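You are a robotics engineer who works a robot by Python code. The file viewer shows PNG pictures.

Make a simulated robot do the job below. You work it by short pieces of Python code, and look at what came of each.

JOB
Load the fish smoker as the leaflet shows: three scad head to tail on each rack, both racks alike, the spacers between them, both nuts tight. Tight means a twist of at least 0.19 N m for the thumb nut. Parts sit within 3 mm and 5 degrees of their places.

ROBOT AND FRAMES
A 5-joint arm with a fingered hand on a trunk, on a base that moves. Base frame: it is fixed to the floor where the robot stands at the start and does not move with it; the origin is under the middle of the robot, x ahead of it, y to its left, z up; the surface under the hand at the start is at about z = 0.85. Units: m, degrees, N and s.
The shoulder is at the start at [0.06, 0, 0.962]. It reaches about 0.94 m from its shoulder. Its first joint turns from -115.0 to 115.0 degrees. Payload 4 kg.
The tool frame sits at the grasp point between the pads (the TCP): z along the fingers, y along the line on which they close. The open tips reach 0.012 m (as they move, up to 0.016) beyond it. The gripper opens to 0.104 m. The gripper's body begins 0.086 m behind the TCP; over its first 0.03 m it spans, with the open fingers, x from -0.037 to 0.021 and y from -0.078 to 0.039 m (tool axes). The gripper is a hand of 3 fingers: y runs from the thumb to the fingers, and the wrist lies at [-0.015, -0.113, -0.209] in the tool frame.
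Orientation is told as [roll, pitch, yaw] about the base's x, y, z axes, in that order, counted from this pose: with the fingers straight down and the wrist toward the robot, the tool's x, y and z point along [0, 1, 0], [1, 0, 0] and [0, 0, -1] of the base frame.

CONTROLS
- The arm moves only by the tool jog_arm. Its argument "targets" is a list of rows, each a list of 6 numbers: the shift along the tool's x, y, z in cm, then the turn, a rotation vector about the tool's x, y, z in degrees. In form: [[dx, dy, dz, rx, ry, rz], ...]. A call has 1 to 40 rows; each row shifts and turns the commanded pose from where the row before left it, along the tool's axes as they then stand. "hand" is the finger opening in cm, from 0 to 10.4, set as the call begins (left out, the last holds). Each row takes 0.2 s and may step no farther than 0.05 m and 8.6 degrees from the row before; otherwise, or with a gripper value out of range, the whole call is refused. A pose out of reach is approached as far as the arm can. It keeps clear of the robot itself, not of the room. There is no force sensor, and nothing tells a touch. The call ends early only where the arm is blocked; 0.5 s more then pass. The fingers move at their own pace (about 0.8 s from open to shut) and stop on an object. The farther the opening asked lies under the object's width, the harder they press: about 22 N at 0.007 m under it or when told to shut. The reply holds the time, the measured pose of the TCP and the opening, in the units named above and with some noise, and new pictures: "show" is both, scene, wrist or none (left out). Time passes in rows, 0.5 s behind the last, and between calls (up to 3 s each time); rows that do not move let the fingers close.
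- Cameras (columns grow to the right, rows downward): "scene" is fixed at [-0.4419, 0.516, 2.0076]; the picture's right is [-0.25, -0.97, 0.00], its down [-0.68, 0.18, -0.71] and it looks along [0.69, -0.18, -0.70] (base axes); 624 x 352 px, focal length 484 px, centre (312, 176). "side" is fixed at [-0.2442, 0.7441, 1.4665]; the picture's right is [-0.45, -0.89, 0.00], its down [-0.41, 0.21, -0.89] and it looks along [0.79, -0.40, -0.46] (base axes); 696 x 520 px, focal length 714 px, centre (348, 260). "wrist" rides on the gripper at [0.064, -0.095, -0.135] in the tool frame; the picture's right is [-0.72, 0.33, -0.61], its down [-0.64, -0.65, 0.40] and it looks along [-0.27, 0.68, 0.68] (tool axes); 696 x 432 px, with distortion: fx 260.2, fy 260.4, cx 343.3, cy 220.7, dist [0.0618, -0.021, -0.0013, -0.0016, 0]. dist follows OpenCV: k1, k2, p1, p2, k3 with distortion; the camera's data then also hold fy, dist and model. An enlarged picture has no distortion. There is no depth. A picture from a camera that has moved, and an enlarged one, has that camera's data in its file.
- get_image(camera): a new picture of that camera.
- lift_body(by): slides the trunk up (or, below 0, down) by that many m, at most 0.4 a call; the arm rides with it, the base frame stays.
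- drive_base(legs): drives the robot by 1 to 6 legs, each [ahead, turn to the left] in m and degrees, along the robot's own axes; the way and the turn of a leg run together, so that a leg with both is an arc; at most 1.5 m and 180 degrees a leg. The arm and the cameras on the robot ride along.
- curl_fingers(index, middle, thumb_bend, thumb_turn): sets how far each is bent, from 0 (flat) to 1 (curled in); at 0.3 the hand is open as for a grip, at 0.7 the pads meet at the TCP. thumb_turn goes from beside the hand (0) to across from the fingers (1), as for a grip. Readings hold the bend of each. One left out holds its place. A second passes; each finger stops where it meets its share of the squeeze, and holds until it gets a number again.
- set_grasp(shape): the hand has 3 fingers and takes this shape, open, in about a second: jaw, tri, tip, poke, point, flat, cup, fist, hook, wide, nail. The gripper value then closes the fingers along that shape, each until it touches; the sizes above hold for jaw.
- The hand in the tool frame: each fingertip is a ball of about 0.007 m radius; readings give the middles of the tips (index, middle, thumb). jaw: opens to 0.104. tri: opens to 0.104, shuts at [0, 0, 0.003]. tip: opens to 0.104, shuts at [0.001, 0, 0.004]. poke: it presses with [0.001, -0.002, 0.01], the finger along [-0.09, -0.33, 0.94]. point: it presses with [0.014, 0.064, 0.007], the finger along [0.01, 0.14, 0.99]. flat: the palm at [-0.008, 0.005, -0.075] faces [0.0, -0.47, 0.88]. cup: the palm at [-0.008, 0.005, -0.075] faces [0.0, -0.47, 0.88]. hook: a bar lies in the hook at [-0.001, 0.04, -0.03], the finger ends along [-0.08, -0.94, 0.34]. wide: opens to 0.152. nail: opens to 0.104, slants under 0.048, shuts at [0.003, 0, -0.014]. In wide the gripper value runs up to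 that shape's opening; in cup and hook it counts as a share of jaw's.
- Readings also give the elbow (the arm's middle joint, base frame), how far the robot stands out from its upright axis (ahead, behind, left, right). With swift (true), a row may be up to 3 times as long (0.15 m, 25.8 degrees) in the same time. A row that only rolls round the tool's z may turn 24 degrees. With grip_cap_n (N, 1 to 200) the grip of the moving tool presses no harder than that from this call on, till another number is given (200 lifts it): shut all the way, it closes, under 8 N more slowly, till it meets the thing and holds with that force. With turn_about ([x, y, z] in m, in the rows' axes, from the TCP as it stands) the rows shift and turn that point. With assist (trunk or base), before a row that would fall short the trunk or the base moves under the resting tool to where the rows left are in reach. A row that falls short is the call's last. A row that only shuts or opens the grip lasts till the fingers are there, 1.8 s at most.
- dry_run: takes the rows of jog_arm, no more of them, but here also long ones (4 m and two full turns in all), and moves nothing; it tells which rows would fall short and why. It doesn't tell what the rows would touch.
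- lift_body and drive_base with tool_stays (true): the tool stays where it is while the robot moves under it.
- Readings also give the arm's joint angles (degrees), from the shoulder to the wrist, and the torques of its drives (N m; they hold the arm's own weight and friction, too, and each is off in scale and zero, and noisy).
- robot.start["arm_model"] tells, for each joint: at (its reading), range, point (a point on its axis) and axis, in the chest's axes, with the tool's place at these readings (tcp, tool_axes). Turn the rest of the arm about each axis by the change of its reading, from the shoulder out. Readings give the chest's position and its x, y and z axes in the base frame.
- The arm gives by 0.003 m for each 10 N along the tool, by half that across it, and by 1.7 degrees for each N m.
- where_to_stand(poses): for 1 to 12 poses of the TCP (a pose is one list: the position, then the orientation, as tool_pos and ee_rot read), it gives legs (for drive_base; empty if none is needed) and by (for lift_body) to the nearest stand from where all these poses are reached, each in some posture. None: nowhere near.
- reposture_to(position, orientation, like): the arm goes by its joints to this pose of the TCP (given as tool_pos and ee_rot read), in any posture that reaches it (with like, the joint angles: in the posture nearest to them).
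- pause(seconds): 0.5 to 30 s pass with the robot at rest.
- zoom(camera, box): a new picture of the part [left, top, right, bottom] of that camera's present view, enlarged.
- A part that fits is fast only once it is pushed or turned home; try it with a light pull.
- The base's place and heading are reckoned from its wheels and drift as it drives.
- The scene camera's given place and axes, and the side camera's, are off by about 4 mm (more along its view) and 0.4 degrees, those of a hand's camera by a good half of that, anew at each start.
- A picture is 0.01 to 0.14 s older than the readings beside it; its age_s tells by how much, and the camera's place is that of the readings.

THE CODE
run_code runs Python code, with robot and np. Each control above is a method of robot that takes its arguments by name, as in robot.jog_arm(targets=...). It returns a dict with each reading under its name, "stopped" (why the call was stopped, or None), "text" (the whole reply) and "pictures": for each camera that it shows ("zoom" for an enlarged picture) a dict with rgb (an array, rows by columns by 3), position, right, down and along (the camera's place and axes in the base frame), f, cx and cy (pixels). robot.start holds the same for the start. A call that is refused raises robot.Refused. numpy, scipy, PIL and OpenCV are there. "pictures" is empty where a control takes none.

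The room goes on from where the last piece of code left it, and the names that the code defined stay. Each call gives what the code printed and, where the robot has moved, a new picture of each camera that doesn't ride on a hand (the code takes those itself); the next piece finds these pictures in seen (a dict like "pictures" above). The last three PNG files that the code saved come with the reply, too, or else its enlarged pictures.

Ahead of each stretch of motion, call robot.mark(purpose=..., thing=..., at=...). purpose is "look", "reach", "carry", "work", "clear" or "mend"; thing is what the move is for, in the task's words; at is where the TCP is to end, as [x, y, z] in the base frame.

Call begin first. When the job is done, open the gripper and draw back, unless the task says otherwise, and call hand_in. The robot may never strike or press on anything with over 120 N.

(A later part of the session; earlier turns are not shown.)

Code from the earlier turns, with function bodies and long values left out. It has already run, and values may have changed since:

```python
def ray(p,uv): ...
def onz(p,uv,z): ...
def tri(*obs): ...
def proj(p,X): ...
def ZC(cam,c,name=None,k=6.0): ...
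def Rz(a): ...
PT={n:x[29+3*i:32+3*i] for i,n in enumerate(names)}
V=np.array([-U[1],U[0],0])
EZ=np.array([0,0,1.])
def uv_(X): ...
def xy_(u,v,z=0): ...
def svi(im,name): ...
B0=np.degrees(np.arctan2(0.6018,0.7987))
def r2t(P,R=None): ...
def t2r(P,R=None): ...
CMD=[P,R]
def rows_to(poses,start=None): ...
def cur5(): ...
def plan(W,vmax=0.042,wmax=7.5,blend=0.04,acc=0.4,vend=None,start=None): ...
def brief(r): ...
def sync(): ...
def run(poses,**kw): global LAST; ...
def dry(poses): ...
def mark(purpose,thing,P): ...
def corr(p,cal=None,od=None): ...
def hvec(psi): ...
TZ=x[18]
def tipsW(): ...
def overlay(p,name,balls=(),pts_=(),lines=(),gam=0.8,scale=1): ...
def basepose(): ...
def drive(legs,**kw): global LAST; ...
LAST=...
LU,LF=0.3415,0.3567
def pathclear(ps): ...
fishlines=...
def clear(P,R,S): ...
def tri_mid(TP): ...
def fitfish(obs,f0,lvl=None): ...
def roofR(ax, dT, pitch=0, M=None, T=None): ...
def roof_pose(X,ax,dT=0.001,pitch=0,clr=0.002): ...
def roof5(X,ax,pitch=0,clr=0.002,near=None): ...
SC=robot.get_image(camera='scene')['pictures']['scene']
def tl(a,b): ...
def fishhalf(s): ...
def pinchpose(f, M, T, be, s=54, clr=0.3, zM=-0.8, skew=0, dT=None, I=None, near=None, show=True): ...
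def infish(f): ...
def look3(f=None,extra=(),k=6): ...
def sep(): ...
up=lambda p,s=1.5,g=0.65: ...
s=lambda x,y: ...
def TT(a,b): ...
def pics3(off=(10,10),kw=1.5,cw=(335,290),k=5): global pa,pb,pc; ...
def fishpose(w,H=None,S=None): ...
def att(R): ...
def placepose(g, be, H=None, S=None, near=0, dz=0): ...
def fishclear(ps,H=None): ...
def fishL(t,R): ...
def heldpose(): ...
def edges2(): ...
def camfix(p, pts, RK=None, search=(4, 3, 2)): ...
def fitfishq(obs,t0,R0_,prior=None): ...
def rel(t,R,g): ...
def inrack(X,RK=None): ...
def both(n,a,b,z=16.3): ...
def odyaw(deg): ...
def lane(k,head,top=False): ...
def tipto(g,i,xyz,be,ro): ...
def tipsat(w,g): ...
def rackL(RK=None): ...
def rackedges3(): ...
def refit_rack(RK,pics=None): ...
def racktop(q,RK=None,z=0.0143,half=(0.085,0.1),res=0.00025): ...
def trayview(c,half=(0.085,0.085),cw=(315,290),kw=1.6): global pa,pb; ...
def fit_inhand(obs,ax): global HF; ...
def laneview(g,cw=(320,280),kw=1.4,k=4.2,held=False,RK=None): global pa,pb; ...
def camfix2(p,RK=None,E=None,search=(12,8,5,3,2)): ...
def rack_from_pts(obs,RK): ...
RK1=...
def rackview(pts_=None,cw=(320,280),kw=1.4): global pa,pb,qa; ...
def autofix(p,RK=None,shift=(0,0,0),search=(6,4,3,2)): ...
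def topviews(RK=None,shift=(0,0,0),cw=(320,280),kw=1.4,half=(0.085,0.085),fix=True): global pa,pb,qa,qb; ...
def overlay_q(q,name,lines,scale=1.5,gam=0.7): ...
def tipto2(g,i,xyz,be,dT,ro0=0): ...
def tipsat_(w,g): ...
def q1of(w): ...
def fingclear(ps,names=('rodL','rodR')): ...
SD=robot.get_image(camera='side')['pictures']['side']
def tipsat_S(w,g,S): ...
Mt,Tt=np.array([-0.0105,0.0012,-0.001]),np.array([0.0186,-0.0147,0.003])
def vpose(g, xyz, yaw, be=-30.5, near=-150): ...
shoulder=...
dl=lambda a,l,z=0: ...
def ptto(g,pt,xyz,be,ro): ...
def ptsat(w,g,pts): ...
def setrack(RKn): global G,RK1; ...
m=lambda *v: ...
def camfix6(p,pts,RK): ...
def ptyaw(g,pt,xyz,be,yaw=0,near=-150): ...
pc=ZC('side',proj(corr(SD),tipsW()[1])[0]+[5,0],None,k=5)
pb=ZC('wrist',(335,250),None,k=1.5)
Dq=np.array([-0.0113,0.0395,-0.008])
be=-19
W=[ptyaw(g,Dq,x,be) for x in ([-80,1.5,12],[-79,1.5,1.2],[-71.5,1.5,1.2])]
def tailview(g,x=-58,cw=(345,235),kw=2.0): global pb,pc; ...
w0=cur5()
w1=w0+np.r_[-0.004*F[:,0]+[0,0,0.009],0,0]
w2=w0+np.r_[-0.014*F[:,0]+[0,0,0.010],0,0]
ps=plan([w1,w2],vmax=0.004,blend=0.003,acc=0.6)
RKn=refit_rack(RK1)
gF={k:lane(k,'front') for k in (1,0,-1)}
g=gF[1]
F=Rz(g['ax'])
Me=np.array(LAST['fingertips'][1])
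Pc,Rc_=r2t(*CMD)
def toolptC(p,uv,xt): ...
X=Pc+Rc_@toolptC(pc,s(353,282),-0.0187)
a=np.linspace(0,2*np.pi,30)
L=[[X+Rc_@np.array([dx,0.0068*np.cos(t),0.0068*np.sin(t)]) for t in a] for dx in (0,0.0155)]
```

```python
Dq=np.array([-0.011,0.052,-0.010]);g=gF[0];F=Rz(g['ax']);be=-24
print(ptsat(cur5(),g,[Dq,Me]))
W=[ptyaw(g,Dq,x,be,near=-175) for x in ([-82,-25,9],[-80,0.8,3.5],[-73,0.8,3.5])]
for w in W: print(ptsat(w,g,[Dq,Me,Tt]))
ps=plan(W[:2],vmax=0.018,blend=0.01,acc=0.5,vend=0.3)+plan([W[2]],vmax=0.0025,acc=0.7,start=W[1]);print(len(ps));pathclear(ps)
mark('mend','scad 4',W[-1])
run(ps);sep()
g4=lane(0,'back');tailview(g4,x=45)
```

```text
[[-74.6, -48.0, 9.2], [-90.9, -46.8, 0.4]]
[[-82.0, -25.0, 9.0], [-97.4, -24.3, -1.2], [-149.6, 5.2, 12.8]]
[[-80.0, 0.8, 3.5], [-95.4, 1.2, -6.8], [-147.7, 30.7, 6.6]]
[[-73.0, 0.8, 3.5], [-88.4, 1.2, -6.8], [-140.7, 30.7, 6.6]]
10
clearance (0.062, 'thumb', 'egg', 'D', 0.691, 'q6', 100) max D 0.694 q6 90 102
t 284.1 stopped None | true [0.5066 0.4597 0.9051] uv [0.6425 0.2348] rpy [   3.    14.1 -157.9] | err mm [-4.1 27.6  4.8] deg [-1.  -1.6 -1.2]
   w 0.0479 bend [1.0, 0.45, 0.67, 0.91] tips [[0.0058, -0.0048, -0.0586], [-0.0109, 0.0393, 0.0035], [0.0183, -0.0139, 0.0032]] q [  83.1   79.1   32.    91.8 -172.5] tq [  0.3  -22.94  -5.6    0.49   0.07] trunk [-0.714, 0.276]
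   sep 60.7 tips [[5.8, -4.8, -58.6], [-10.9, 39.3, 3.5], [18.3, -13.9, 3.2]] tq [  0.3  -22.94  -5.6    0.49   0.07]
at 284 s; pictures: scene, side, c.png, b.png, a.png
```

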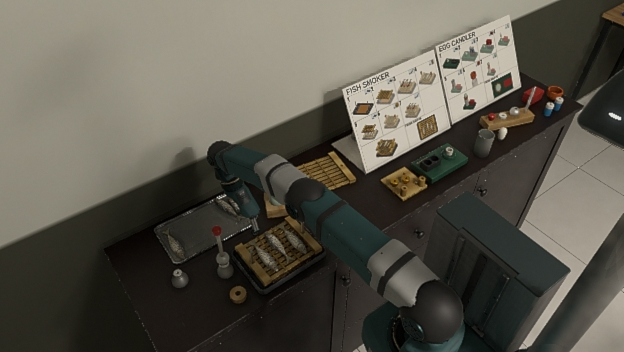

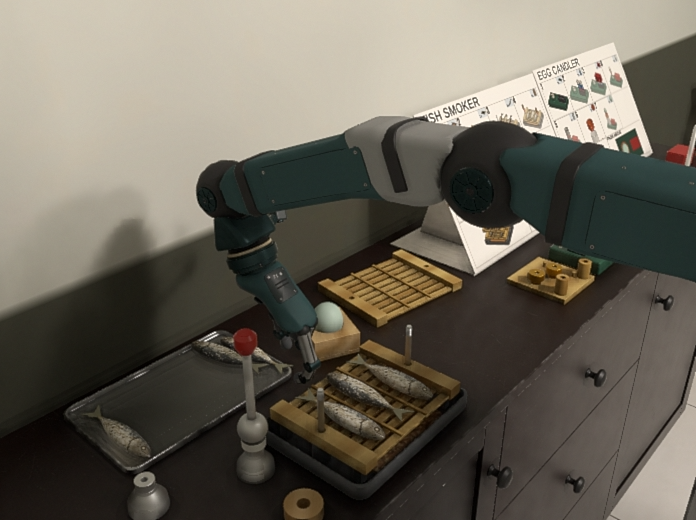

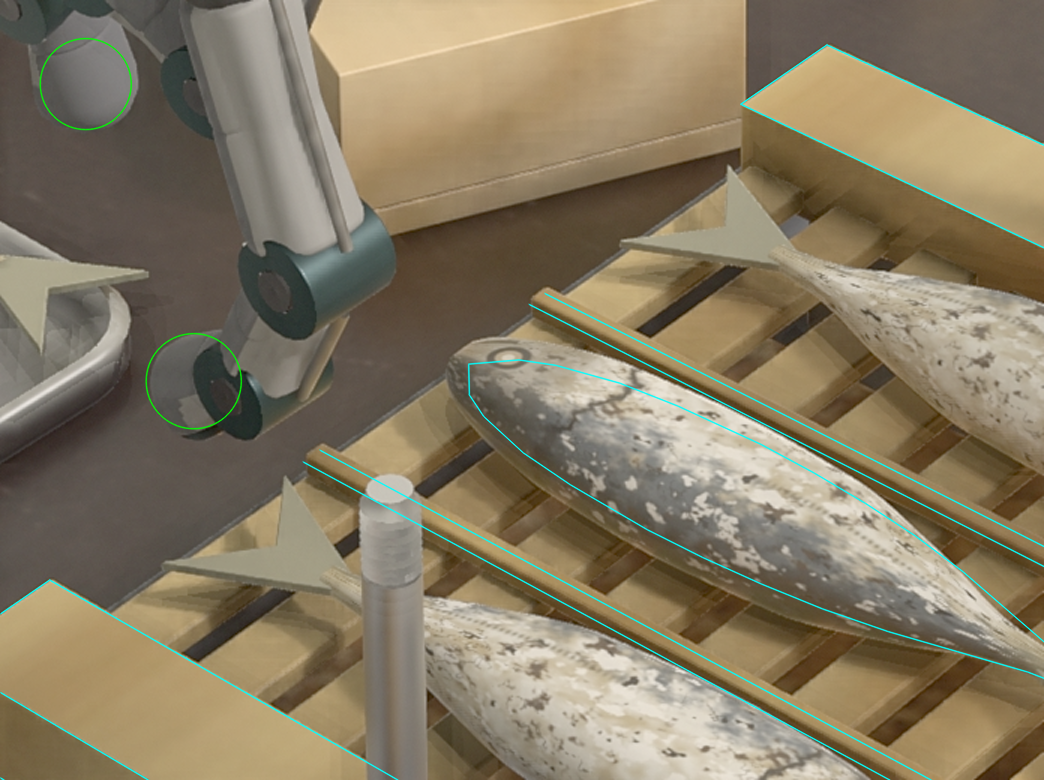

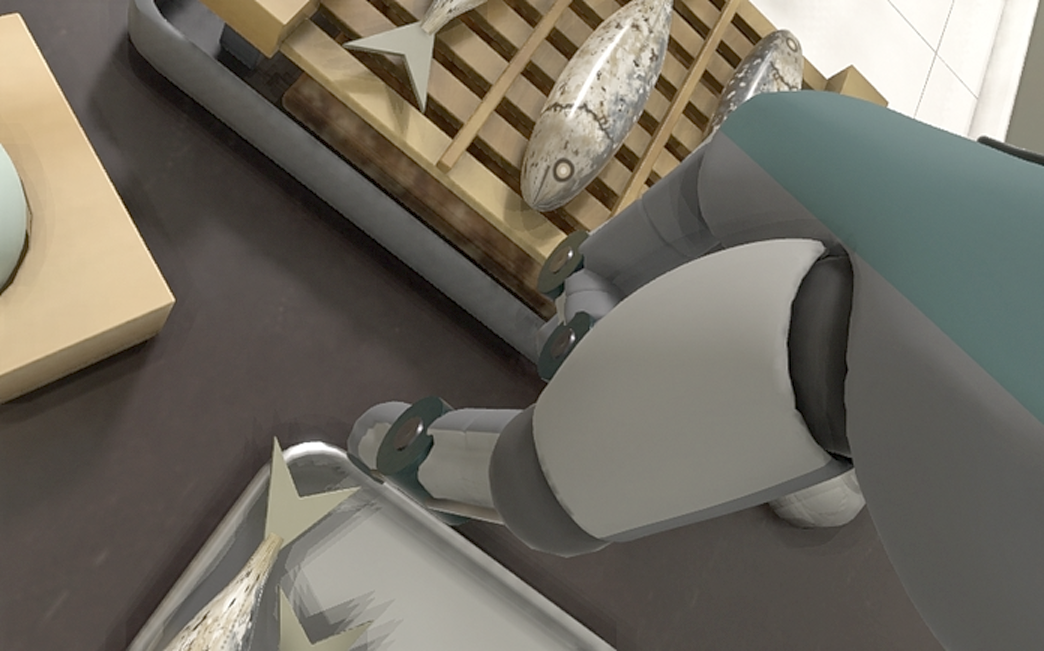

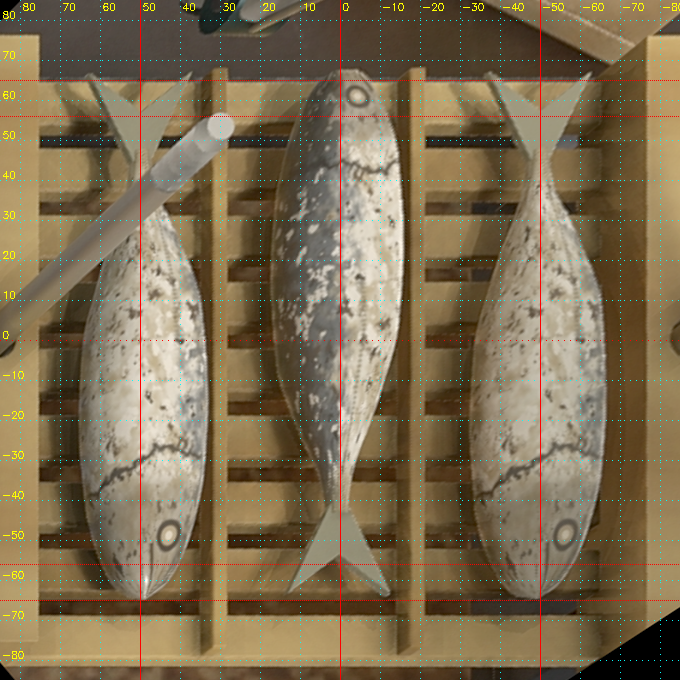

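```python
print(LAST['text'][:900])
sync();print(cur5(),ptsat(cur5(),g,[Dq,Me]))
```

```text
time_s: 284.1
tool_pos: [0.5317, 0.4283, 0.9051]
ee_rot: [3.0, 14.1, -161.3]
width: 0.0479
shape: fingers
bend: [1.0, 0.45, 0.67, 0.91]
fingertips: [[0.0058, -0.0048, -0.0586], [-0.0109, 0.0393, 0.0035], [0.0183, -0.0139, 0.0032]]
joint angles: [83.1, 79.1, 0.0, 32.0, 0.0, 91.8, -172.5]
joint torques: [0.3, -22.94, -0.45, -5.6, -0.01, 0.49, 0.07]
elbow: [0.2664, 0.3267, 1.2296]
out of reach, approached as far as the arm can: row 3 (row 3: joint 5 at its end (1 is at the shoulder); short by 0.009 m and 1.0 degrees)
joints allow a turn about the tool's z of: [0.0, 0.0]
trunk travel left (down, up): [-0.714, 0.276]
robot x, y, heading: [-0.023, 0.1259, 108.0]
stands out: [0.286, 0.286, 0.326, 0.734]
chest position: [-0.0255, 0.1247, 1.2002]
chest axes: [[-0.3096, 0.9509, -0.0001], [-0.9509, -0.3096, 0.0], [-0.0001, 0.0001, 1.0]]
[   0.5059    0.4597    0.9068  -23.0722 -172.4934] [[-79.7, -27.3, 8.7], [-95.3, -26.3, -1.2]]
at 284 s; pictures: scene, side
```

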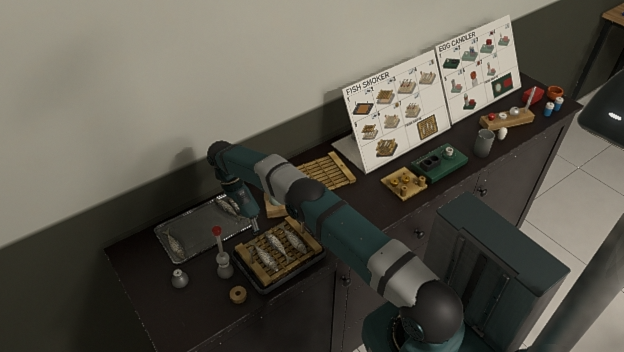

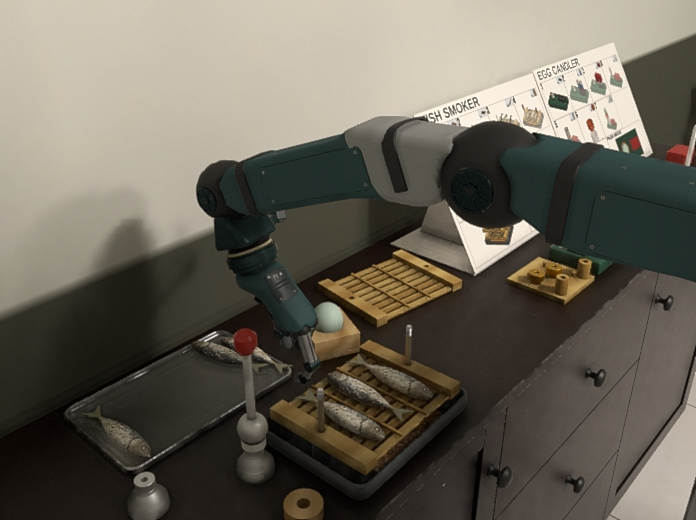

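```python
def run(poses,**kw):
    global LAST
    rows=rows_to(poses)
    for i in range(0,len(rows),40):
        LAST=robot.jog_arm(targets=rows[i:i+40],**kw)
        if LAST['stopped'] or 'out of reach' in LAST['text']: print(LAST['text']);sync();brief(LAST);return False
    CMD[:]=t2r(*poses[-1]);brief(LAST);return True
W=[ptto(g,Dq,x,-23.5,-171) for x in ([-80,0.8,3.5],[-73,0.8,3.5])]
for w in W: print(ptsat(w,g,[Dq,Me,Tt]))
ps=plan(W[:1],vmax=0.016,acc=0.5,vend=0.3)+plan([W[1]],vmax=0.0025,acc=0.7,start=W[0])
if dry(ps):
    mark('mend','scad 4',W[-1]);run(ps);sep();tailview(g4,x=45)
```

```text
[[-80.0, 0.8, 3.5], [-95.4, 3.1, -6.6], [-144.7, 36.7, 8.6]]
[[-73.0, 0.8, 3.5], [-88.4, 3.0, -6.6], [-137.7, 36.6, 8.6]]
9 rows: every row is in reach
t 286.3 stopped None | true [0.5121 0.4278 0.9006] uv [0.6356 0.2032] rpy [   3.6   13.9 -161.8] | err mm [ 0.8  0.5 -0.7] deg [ 0.1 -0.1  0. ]
   w 0.0479 bend [1.0, 0.45, 0.67, 0.91] tips [[0.0058, -0.0048, -0.0586], [-0.0109, 0.0393, 0.0035], [0.0183, -0.0139, 0.0032]] q [  85.8   76.7   37.7   88.9 -171.1] tq [  0.11 -22.01  -5.82   0.54   0.07] trunk [-0.714, 0.276]
   sep 60.7 tips [[5.8, -4.8, -58.6], [-10.9, 39.3, 3.5], [18.3, -13.9, 3.2]] tq [  0.11 -22.01  -5.82   0.54   0.07]
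at 286 s; pictures: scene, side, c.png, b.png, a.png
```

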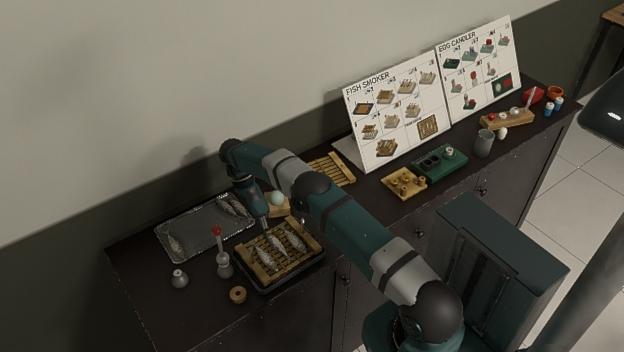

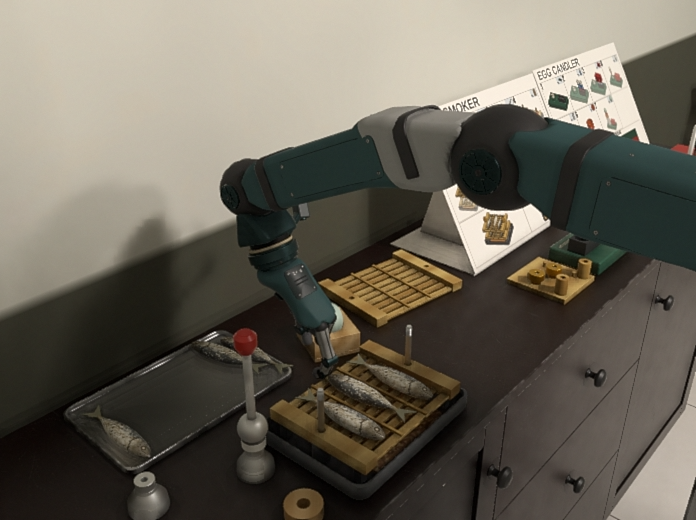

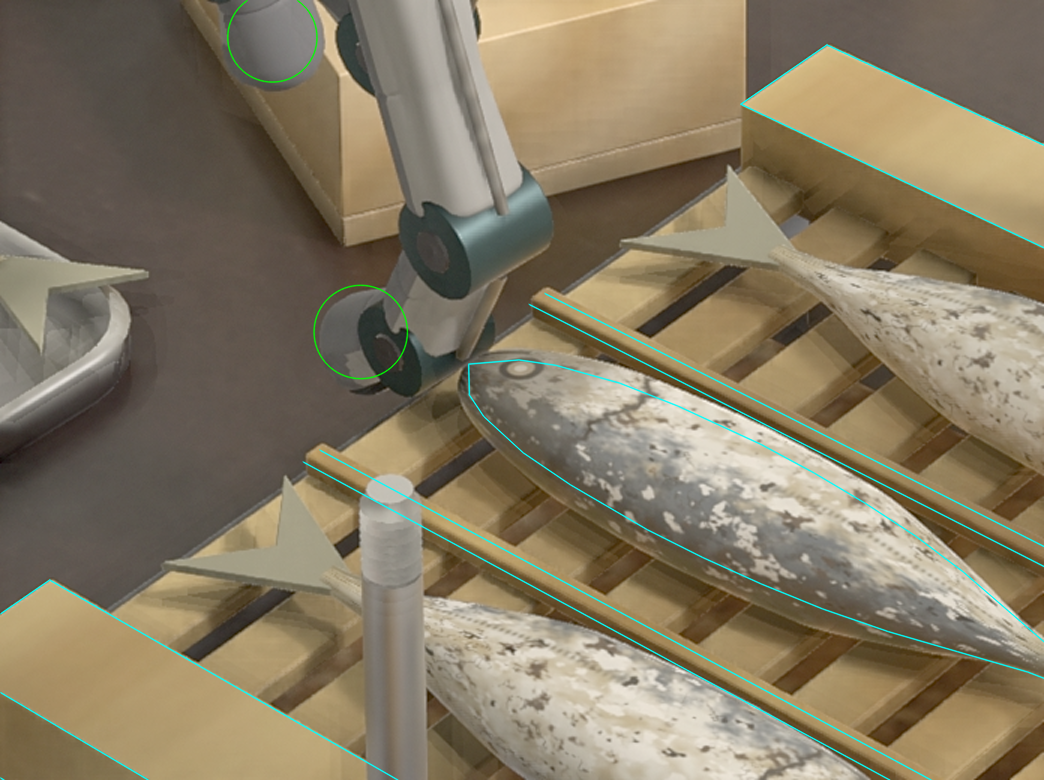

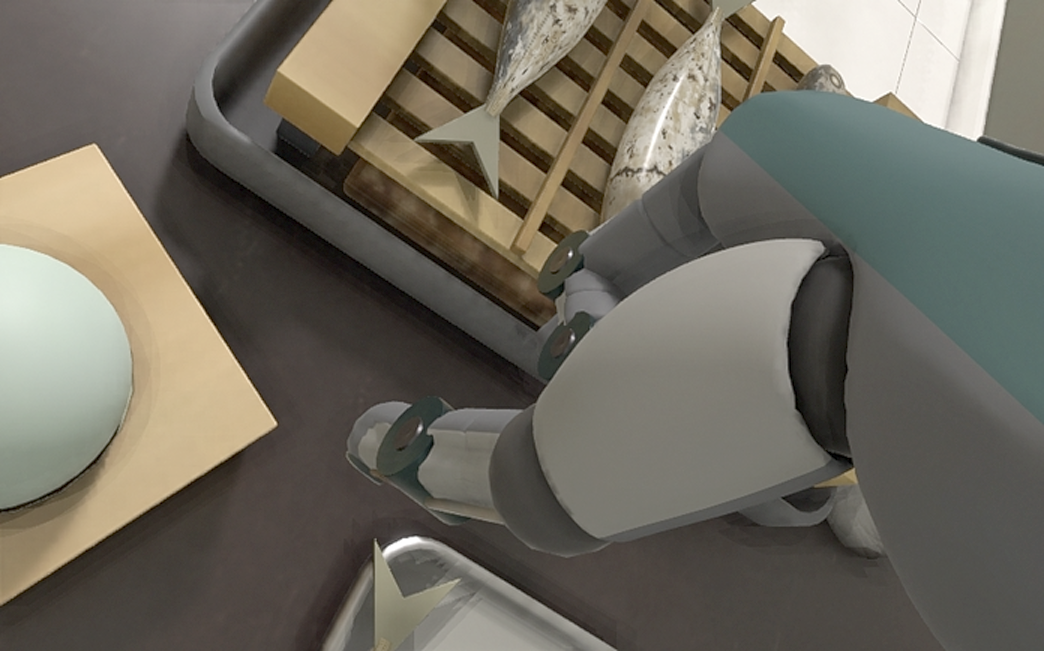

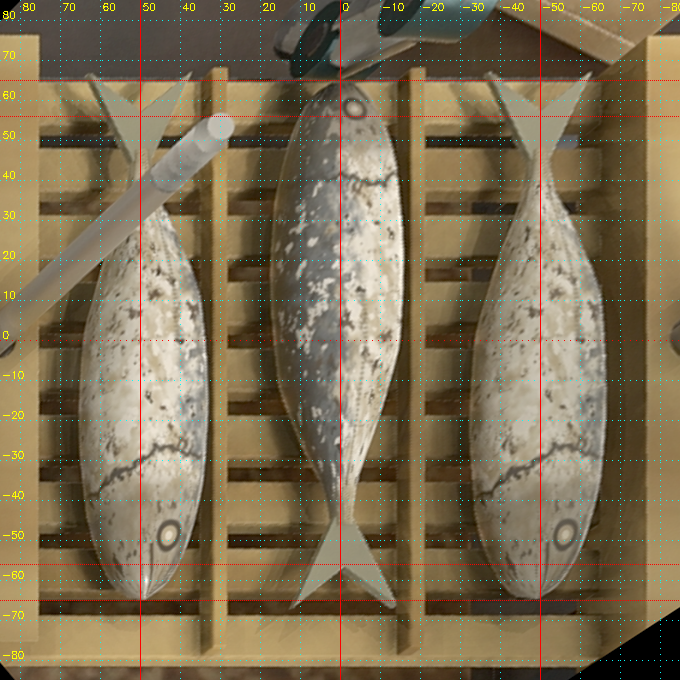

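```python
print({k:uv_(v).round(4).tolist() for k,v in PT.items()})
cb=xy_(0.485,-0.28,0.875)
pa=ZC('side',proj(corr(SD),cb)[0],None,k=6.5);svi(up(pa),'a.png')
pc=ZC('scene',proj(corr(SC),cb)[0],None,k=8);svi(up(pc),'c.png')
print(LU,LF,B0,TZ,[ (j['range']) for j in robot.start['arm_model']['joints']] if 'joints' in robot.start['arm_model'] else robot.start['arm_model'])
```

```text
{'nut1': [0.5149, -0.2439, 0.8795], 'nut2': [0.5025, -0.2836, 0.8795], 'sp1': [0.4667, -0.2398, 0.8891], 'sp2': [0.463, -0.3175, 0.8892], 'b1': [0.5588, -0.2236, 0.8598], 'b2': [0.5568, -0.3343, 0.8592], 'b3': [0.4476, -0.3317, 0.8596], 'f1a': [0.7905, 0.4569, 0.8627], 'f1b': [0.7884, 0.4323, 0.8641], 'f1n': [0.7818, 0.4439, 0.862], 'f1nose': [0.6587, 0.4457, 0.8631], 'f1e': [0.6727, 0.444, 0.8667], 'f2e': [0.791, 0.4015, 0.8679], 'f2a': [0.6723, 0.3903, 0.8617], 'f2b': [0.6777, 0.4117, 0.8573], 'f2n': [0.6812, 0.4027, 0.8624], 'f3e': [0.7905, 0.3591, 0.8675], 'f3a': [0.6697, 0.3492, 0.8635], 'f3b': [0.6754, 0.3709, 0.858], 'f3n': [0.6802, 0.3612, 0.8626], 'f4e': [0.7905, 0.317, 0.8667], 'f5e': [0.797, 0.2617, 0.8682], 'rodR': [0.5105, 0.1311, 0.9546], 'leafTL': [0.7657, -0.213, 1.1132], 'leafBL': [0.6162, -0.2105, 0.8518], 'standC': [0.8059, -0.2116, 0.8526], 'rodL': [0.5092, 0.3051, 0.9552], 'bossL': [0.5084, 0.2898, 0.8796], 'bossR': [0.5158, 0.1155, 0.8785], 'postLf': [0.5667, 0.2928, 0.8808], 'postLn': [0.4499, 0.2863, 0.8784], 'postRf': [0.5743, 0.1183, 0.8797], 'postRn': [0.4553, 0.1135, 0.8803], 'red': [0.5595, 0.3669, 1.0401]}
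0.3415 0.3567 36.99708897976842 0.8503009076906127 {'at': [-0.32, 28.92, 0.0, 38.43, 0.0, 75.65, 0.26], 'range': [[-112.0, 112.0], [-18.0, 155.0], [0.0, 0.0], [2.0, 147.0], [0.0, 0.0], [-115.0, 115.0], [-172.0, 172.0]], 'point': [[0.06, -0.0001, -0.0999], [0.06, -0.0001, 0.0001], [0.1092, 0.0002, 0.0892], [0.2568, 0.001, 0.279], [0.3471, 0.0015, 0.3572], [0.5697, 0.0028, 0.4501], [0.6118, 0.003, 0.3942]], 'axis': [[0.0, 0.0001, -1.0], [-0.0057, 1.0, 0.0001], [0.0, 0.0, 0.0], [-0.0057, 1.0, 0.0001], [0.0, 0.0, 0.0], [-0.0057, 1.0, 0.0001], [0.6019, 0.0035, -0.7986]], 'slides': [False, False, False, False, False, False, False], 'tcp': [0.6831, 0.0187, 0.2409], 'tool_axes': [[-0.002, 1.0, 0.0029], [1.0, 0.002, 0.0001], [0.0001, 0.0029, -1.0]]}
at 286 s; pictures: a.png, c.png
```

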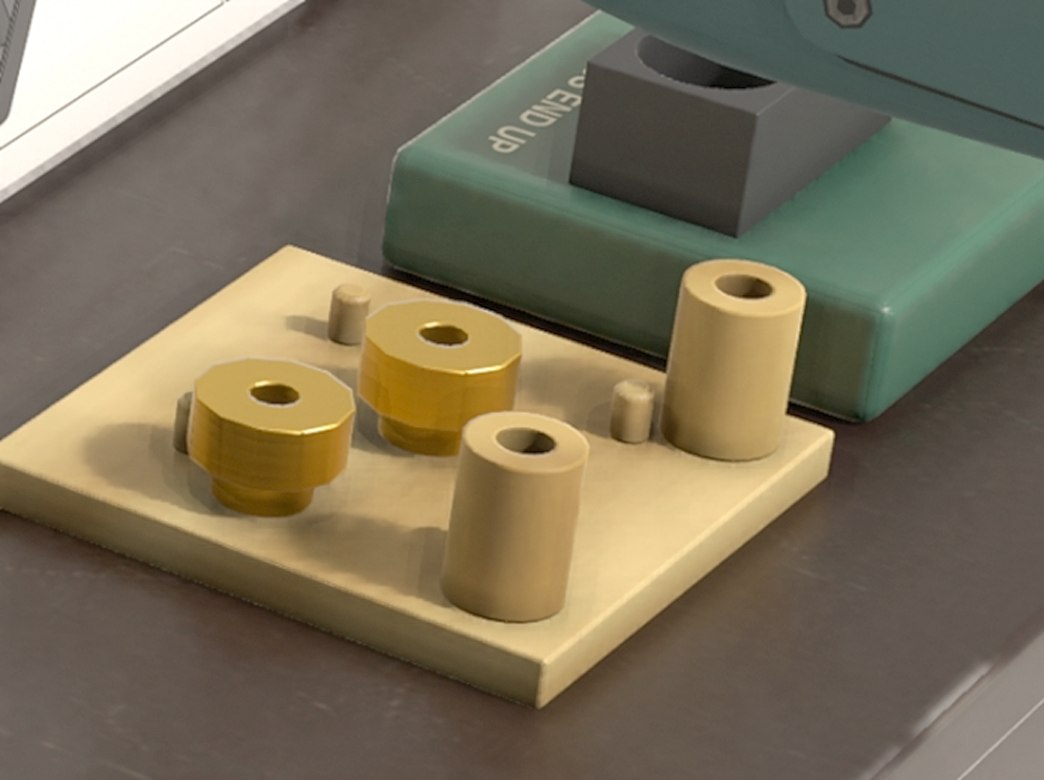

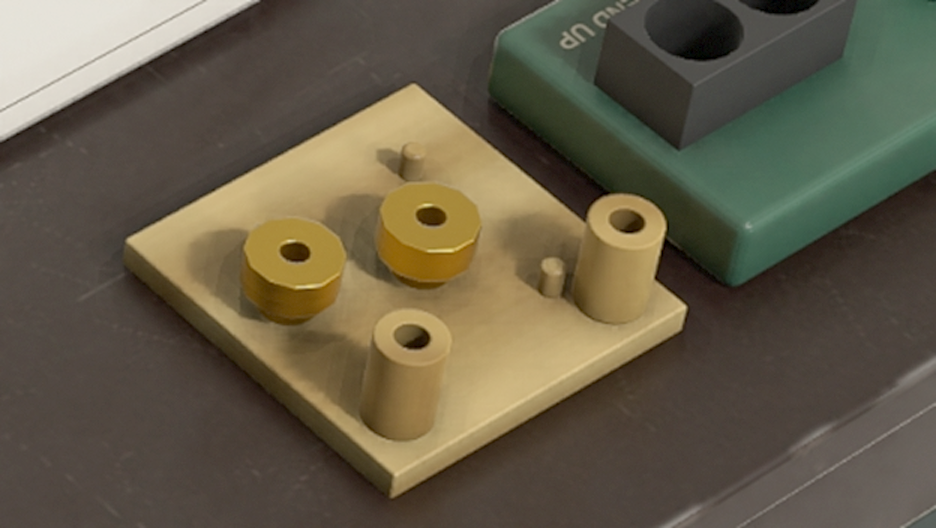

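```python
qa,qc=corr(pa),corr(pc)
for n,a,c in (('sp1',s(526,440),s(411,337)),('sp2',s(744,287),s(627,221)),('nut1',s(274,393),s(294,251)),('nut2',s(442,333),s(431,214))):
    X,e=tri((qa,a),(qc,c));print(n,uv_(X).round(4),e,uv_(onz(qa,a,PT[n][2])).round(4))
def cylL(c,r,h,ax=EZ):  # top centre c
    e1=np.cross(ax,[1,0,0]);e1/=np.linalg.norm(e1);e2=np.cross(ax,e1);a=np.linspace(0,2*np.pi,41)
    return [[c-d*ax+r*(np.cos(t)*e1+np.sin(t)*e2) for t in a] for d in (0,h)]
L=[]
for n in ('sp1','sp2'): L+=cylL(PT[n],0.011,0.030)+cylL(PT[n],0.0048,0)[:1]
for n in ('nut1','nut2'): L+=cylL(PT[n],0.014,0.012)+cylL(PT[n],0.004,0)[:1]+cylL(PT[n]-[0,0,0.0205],0.009,0)[:1]
overlay(pa,'a.png',lines=L,scale=1.5)
S0=shoulder();hb=hvec(basepose()[2]);D=(-0.175-uv_(S0)[1])/(hb@V);print(D,uv_(S0+D*hb))
wpre=np.r_[PT['sp1'][:2],0.99,B0,0]-np.r_[D*hb,0,0];print(uv_(wpre[:3]))
w0=cur5();w1=w0+np.r_[-0.008*F[:,0]+[0,0,0.028],0,0]
ps1=plan([w0+np.r_[-0.006*F[:,0]+[0,0,0.006],0,0],w1],vmax=0.016,blend=0.004,acc=0.5,vend=1.0)
mid=np.r_[w1[:2]*0.8+wpre[:2]*0.2,1.0,-12,-140]
ps2=plan([mid,wpre],vmax=0.04,wmax=8,blend=0.05,start=w1);dry(ps1+ps2);pathclear(ps1+ps2)
print([(round(float(uv_(P)[0]),3),round(float(uv_(P)[1]),3),round(float(P[2]),3)) for P,R in ps2])
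```

```text
sp1 [ 0.4659 -0.2377  0.8905] [np.float64(0.1), np.float64(0.1)] [ 0.4667 -0.2402  0.8891]
sp2 [ 0.4626 -0.3166  0.8897] [np.float64(0.2), np.float64(0.2)] [ 0.4627 -0.3174  0.8892]
nut1 [ 0.5146 -0.2433  0.8802] [np.float64(0.2), np.float64(0.2)] [ 0.5148 -0.2443  0.8795]
nut2 [ 0.5028 -0.2839  0.8797] [np.float64(0.2), np.float64(0.2)] [ 0.5028 -0.2841  0.8795]
-0.3618475504270161 [ 0.0147 -0.175   1.2002]
[0.4715 0.122  0.99  ]
31 rows: every row is in reach
clearance (0.063, 'thumb', 'egg', 'D', 0.685, 'q6', 97) max D 0.688 q6 -6 101
[(0.64, 0.202, 0.934), (0.635, 0.2, 0.945), (0.627, 0.196, 0.961), (0.619, 0.192, 0.978), (0.611, 0.188, 0.991), (0.604, 0.185, 0.998), (0.597, 0.181, 0.999), (0.59, 0.178, 0.999), (0.583, 0.175, 0.998), (0.576, 0.171, 0.998), (0.569, 0.168, 0.997), (0.562, 0.165, 0.997), (0.555, 0.162, 0.996), (0.549, 0.159, 0.996), (0.542, 0.155, 0.995), (0.535, 0.152, 0.995), (0.529, 0.149, 0.994), (0.522, 0.146, 0.994), (0.516, 0.143, 0.993), (0.509, 0.14, 0.993), (0.503, 0.137, 0.992), (0.497, 0.134, 0.992), (0.49, 0.131, 0.991), (0.484, 0.128, 0.991), (0.477, 0.125, 0.99), (0.473, 0.123, 0.99), (0.471, 0.122, 0.99)]
at 286 s; pictures: scene, side, a.png
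```

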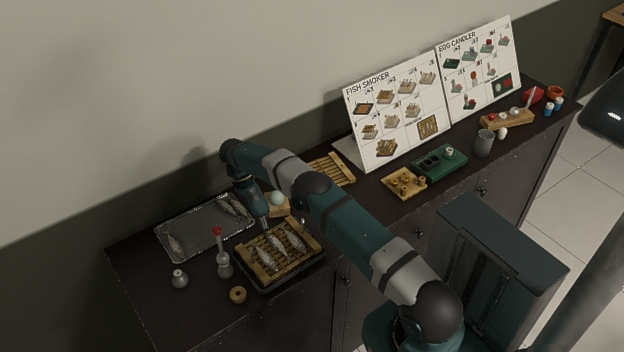

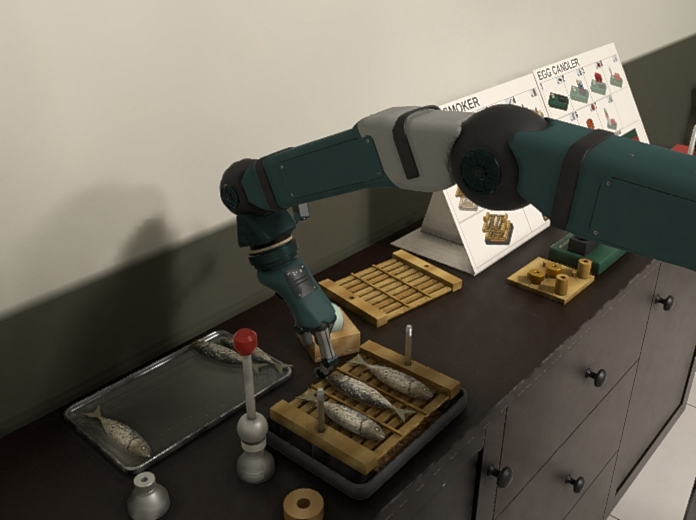

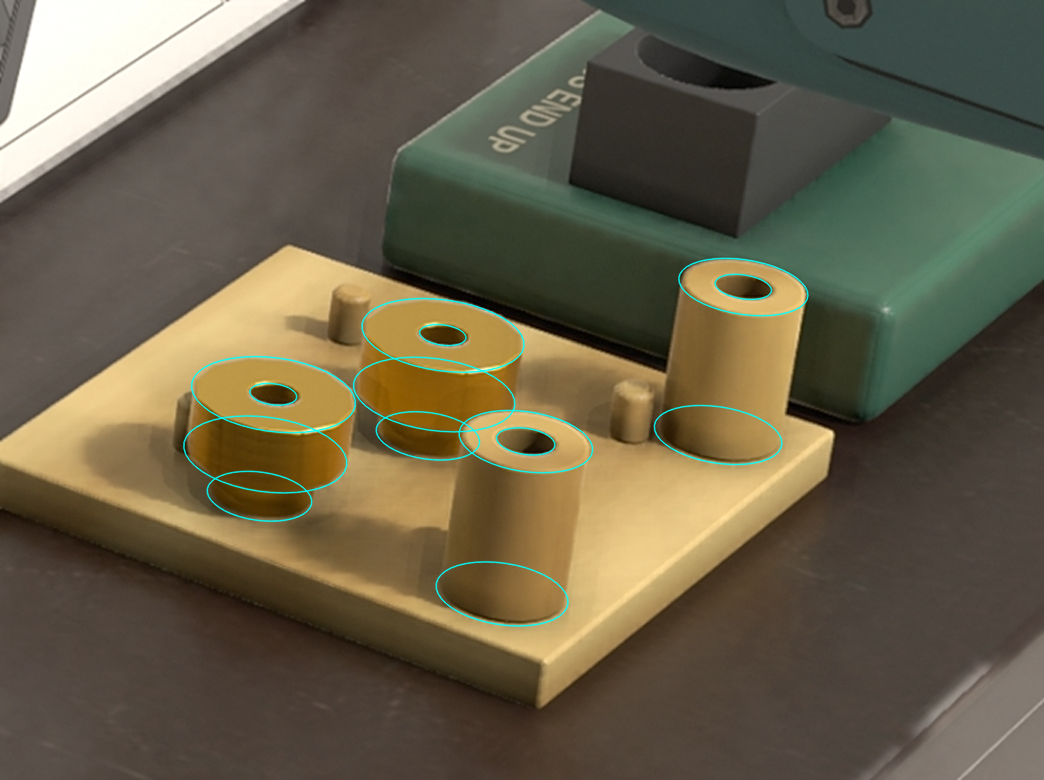

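```python
mark('clear','scad 4',w1)
run(ps1)
mark('reach','spacer 1',np.r_[PT['sp1'][:2],0.881])
run(ps2,hand=3.2,grip_cap_n=200);print(LAST['shape'])
pa=ZC('side',proj(corr(SD),RK1[0])[0]+[-5,-8],None,k=4.0);im=racktop(corr(pa),RK1,half=(0.085,0.085),z=0.015)
for k in (-1,0,1): im[:,int(round((0.085-0.05*k)/0.00025))]=(255,0,0)
for x_ in (-65,-56,56,65): im[340-4*x_,::2]=(255,0,0)
svi(im,'a.png')
pb=ZC('wrist',(330,270),None,k=1.2);overlay(pb,'b.png',lines=rackL(),scale=1.5,balls=tipsW(),gam=0.65)
pc=ZC('side',proj(corr(SD),tipsW().mean(0))[0]+[0,-5],None,k=5);overlay(pc,'c.png',balls=tipsW(),scale=1.5,gam=0.6)
```

```text
t 287.6 stopped None | true [0.5174 0.4305 0.9295] uv [0.6415 0.2037] rpy [   3.6   13.9 -161.8] | err mm [-1.2  0.1  0.2] deg [ 0.1 -0.1  0.1]
   w 0.0479 bend [1.0, 0.45, 0.67, 0.91] tips [[0.0058, -0.0048, -0.0586], [-0.0109, 0.0393, 0.0035], [0.0183, -0.0139, 0.0032]] q [  85.9   76.4   33.6   93.3 -171.1] tq [  0.06 -21.77  -6.16   0.56   0.08] trunk [-0.714, 0.276]
t 293.5 stopped None | true [0.3893 0.2901 0.99  ] uv [0.4699 0.122 ] rpy [ 0.1  0.1 12.1] | err mm [-1.5 -0.6  0. ] deg [ 0.1  0.1 -0. ]
   w 0.0294 bend [0.58, 0.58, 0.59, 1.0] tips [[0.0061, 0.0235, 0.0031], [-0.0109, 0.0233, 0.0041], [0.0002, -0.0244, 0.0028]] q [ 99.3  20.9 133.8 -11.7   0.1] tq [  0.33 -11.    -4.14  -0.5    0.12] trunk [-0.714, 0.276]
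jaw
at 293 s; pictures: scene, side, a.png, b.png, c.png
```

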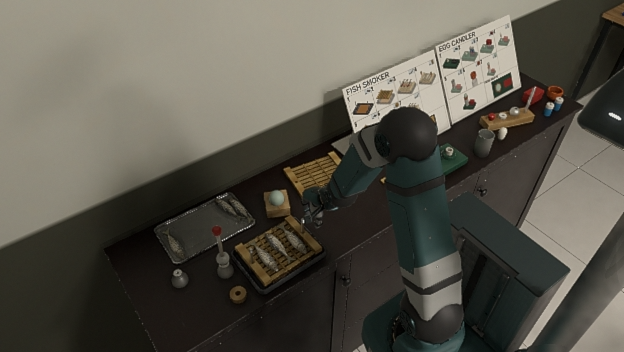

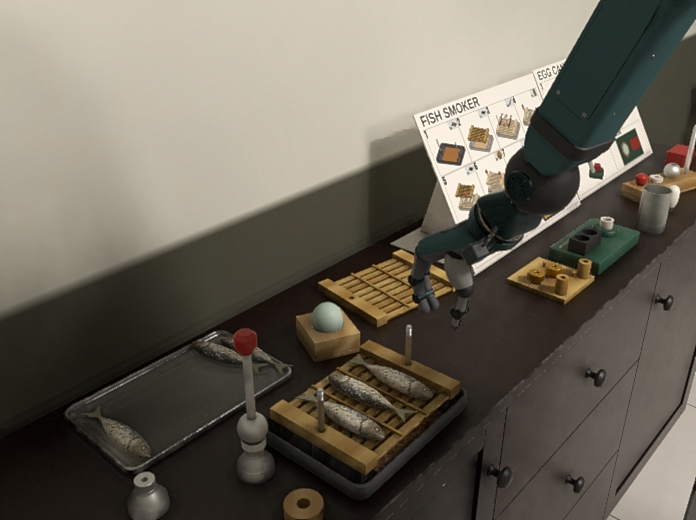

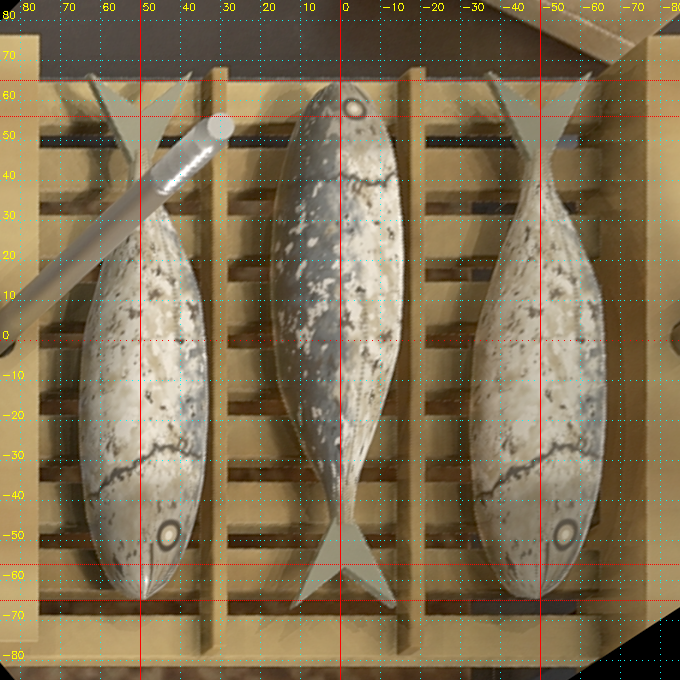

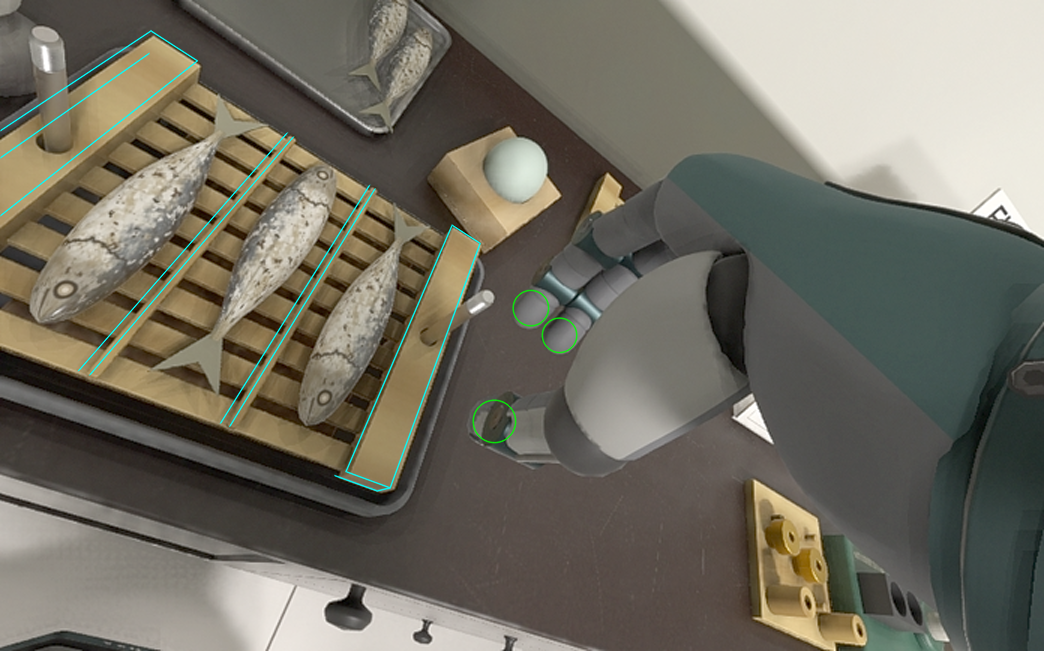

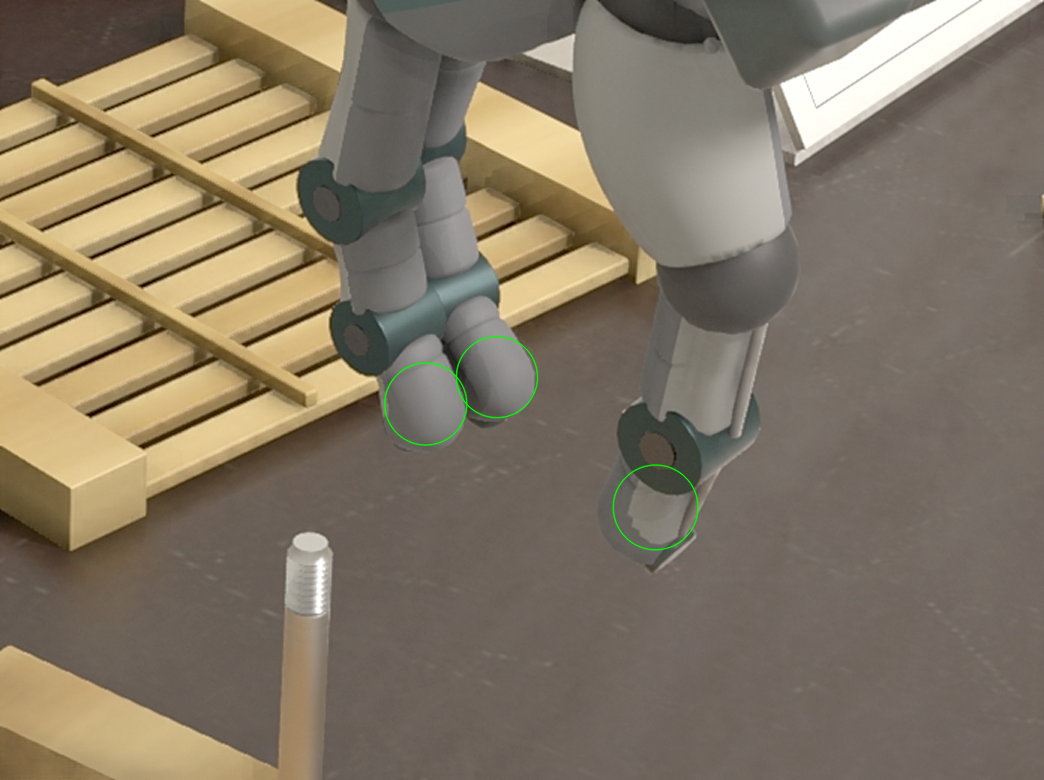

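```python
drive([[round(float(D),4),0]])
def gripview(k=5,cw=(335,285),kw=1.8,L=()):
    global pa,pb
    pa=ZC('side',proj(corr(SD),tipsW().mean(0))[0]+[0,8],None,k=k);overlay(pa,'a.png',balls=tipsW(),lines=L,scale=1.5,gam=0.65)
    pb=ZC('wrist',cw,None,k=kw);overlay(pb,'b.png',balls=tipsW(),lines=L,scale=1.5,gam=0.65)
L=[]
for n in ('sp1','sp2'): L+=cylL(PT[n],0.0105,0.0295)
for n in ('nut1','nut2'): L+=cylL(PT[n],0.0137,0)[:1]
gripview(k=3.5,kw=1.3,L=L)
```

```text
stopped None
base uv [ 0.0178 -0.2426] 89.11602687351123
t 295.7 stopped None | true [ 0.526  -0.0535  0.9908] uv [ 0.467  -0.2479] rpy [ 0.2  0.1 12. ] | err mm [ 0.9 -1.   0.8] deg [0.1 0.  0. ]
   w 0.0294 bend [0.58, 0.58, 0.59, 1.0] tips [[0.0061, 0.0235, 0.0031], [-0.0109, 0.0233, 0.0041], [0.0002, -0.0244, 0.0028]] q [ 99.3  21.  133.8 -11.7   0.2] tq [  0.09 -10.95  -4.12  -0.56   0.03] trunk [-0.714, 0.276]
at 296 s; pictures: scene, side, a.png, b.png
```

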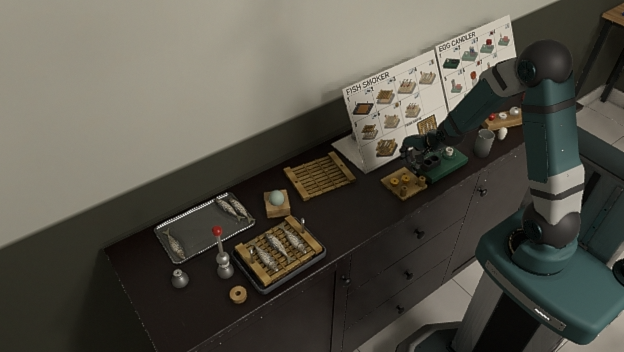

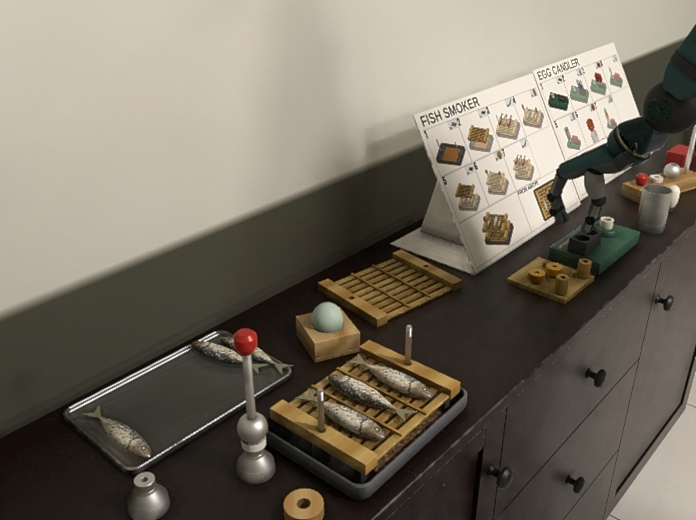

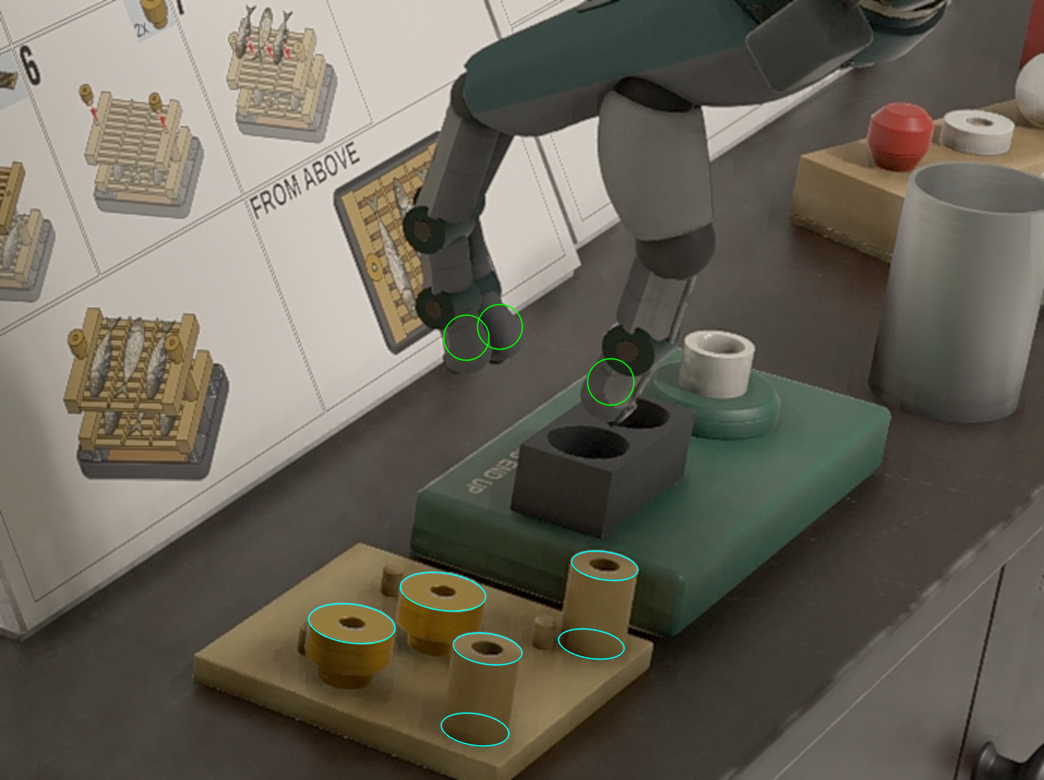

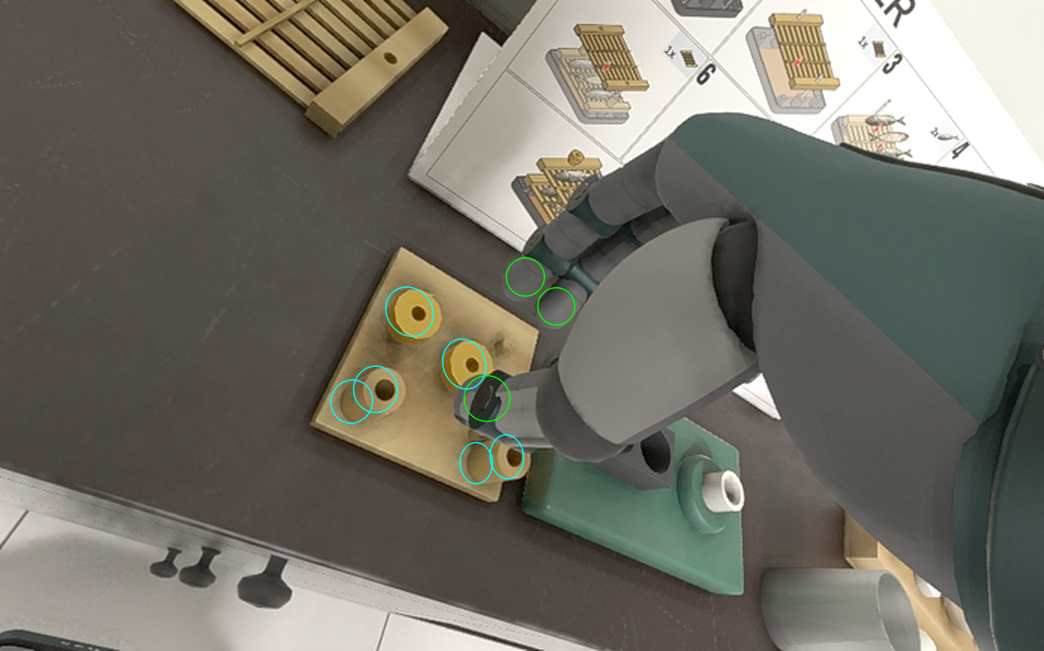

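```python
pb=ZC('wrist',(275,300),None,k=3);svi(up(pb),'b.png')
pa=ZC('side',proj(corr(SD),tipsW().mean(0))[0],None,k=6);overlay(pa,'a.png',balls=tipsW(),scale=1.5,gam=0.5)
Pc,Rc_=r2t(*CMD);print(Pc,tipsW().mean(0))
```

```text
[ 0.5251 -0.0525  0.99  ] [ 0.5336 -0.0535  0.9874]
at 296 s; pictures: b.png, a.png
```

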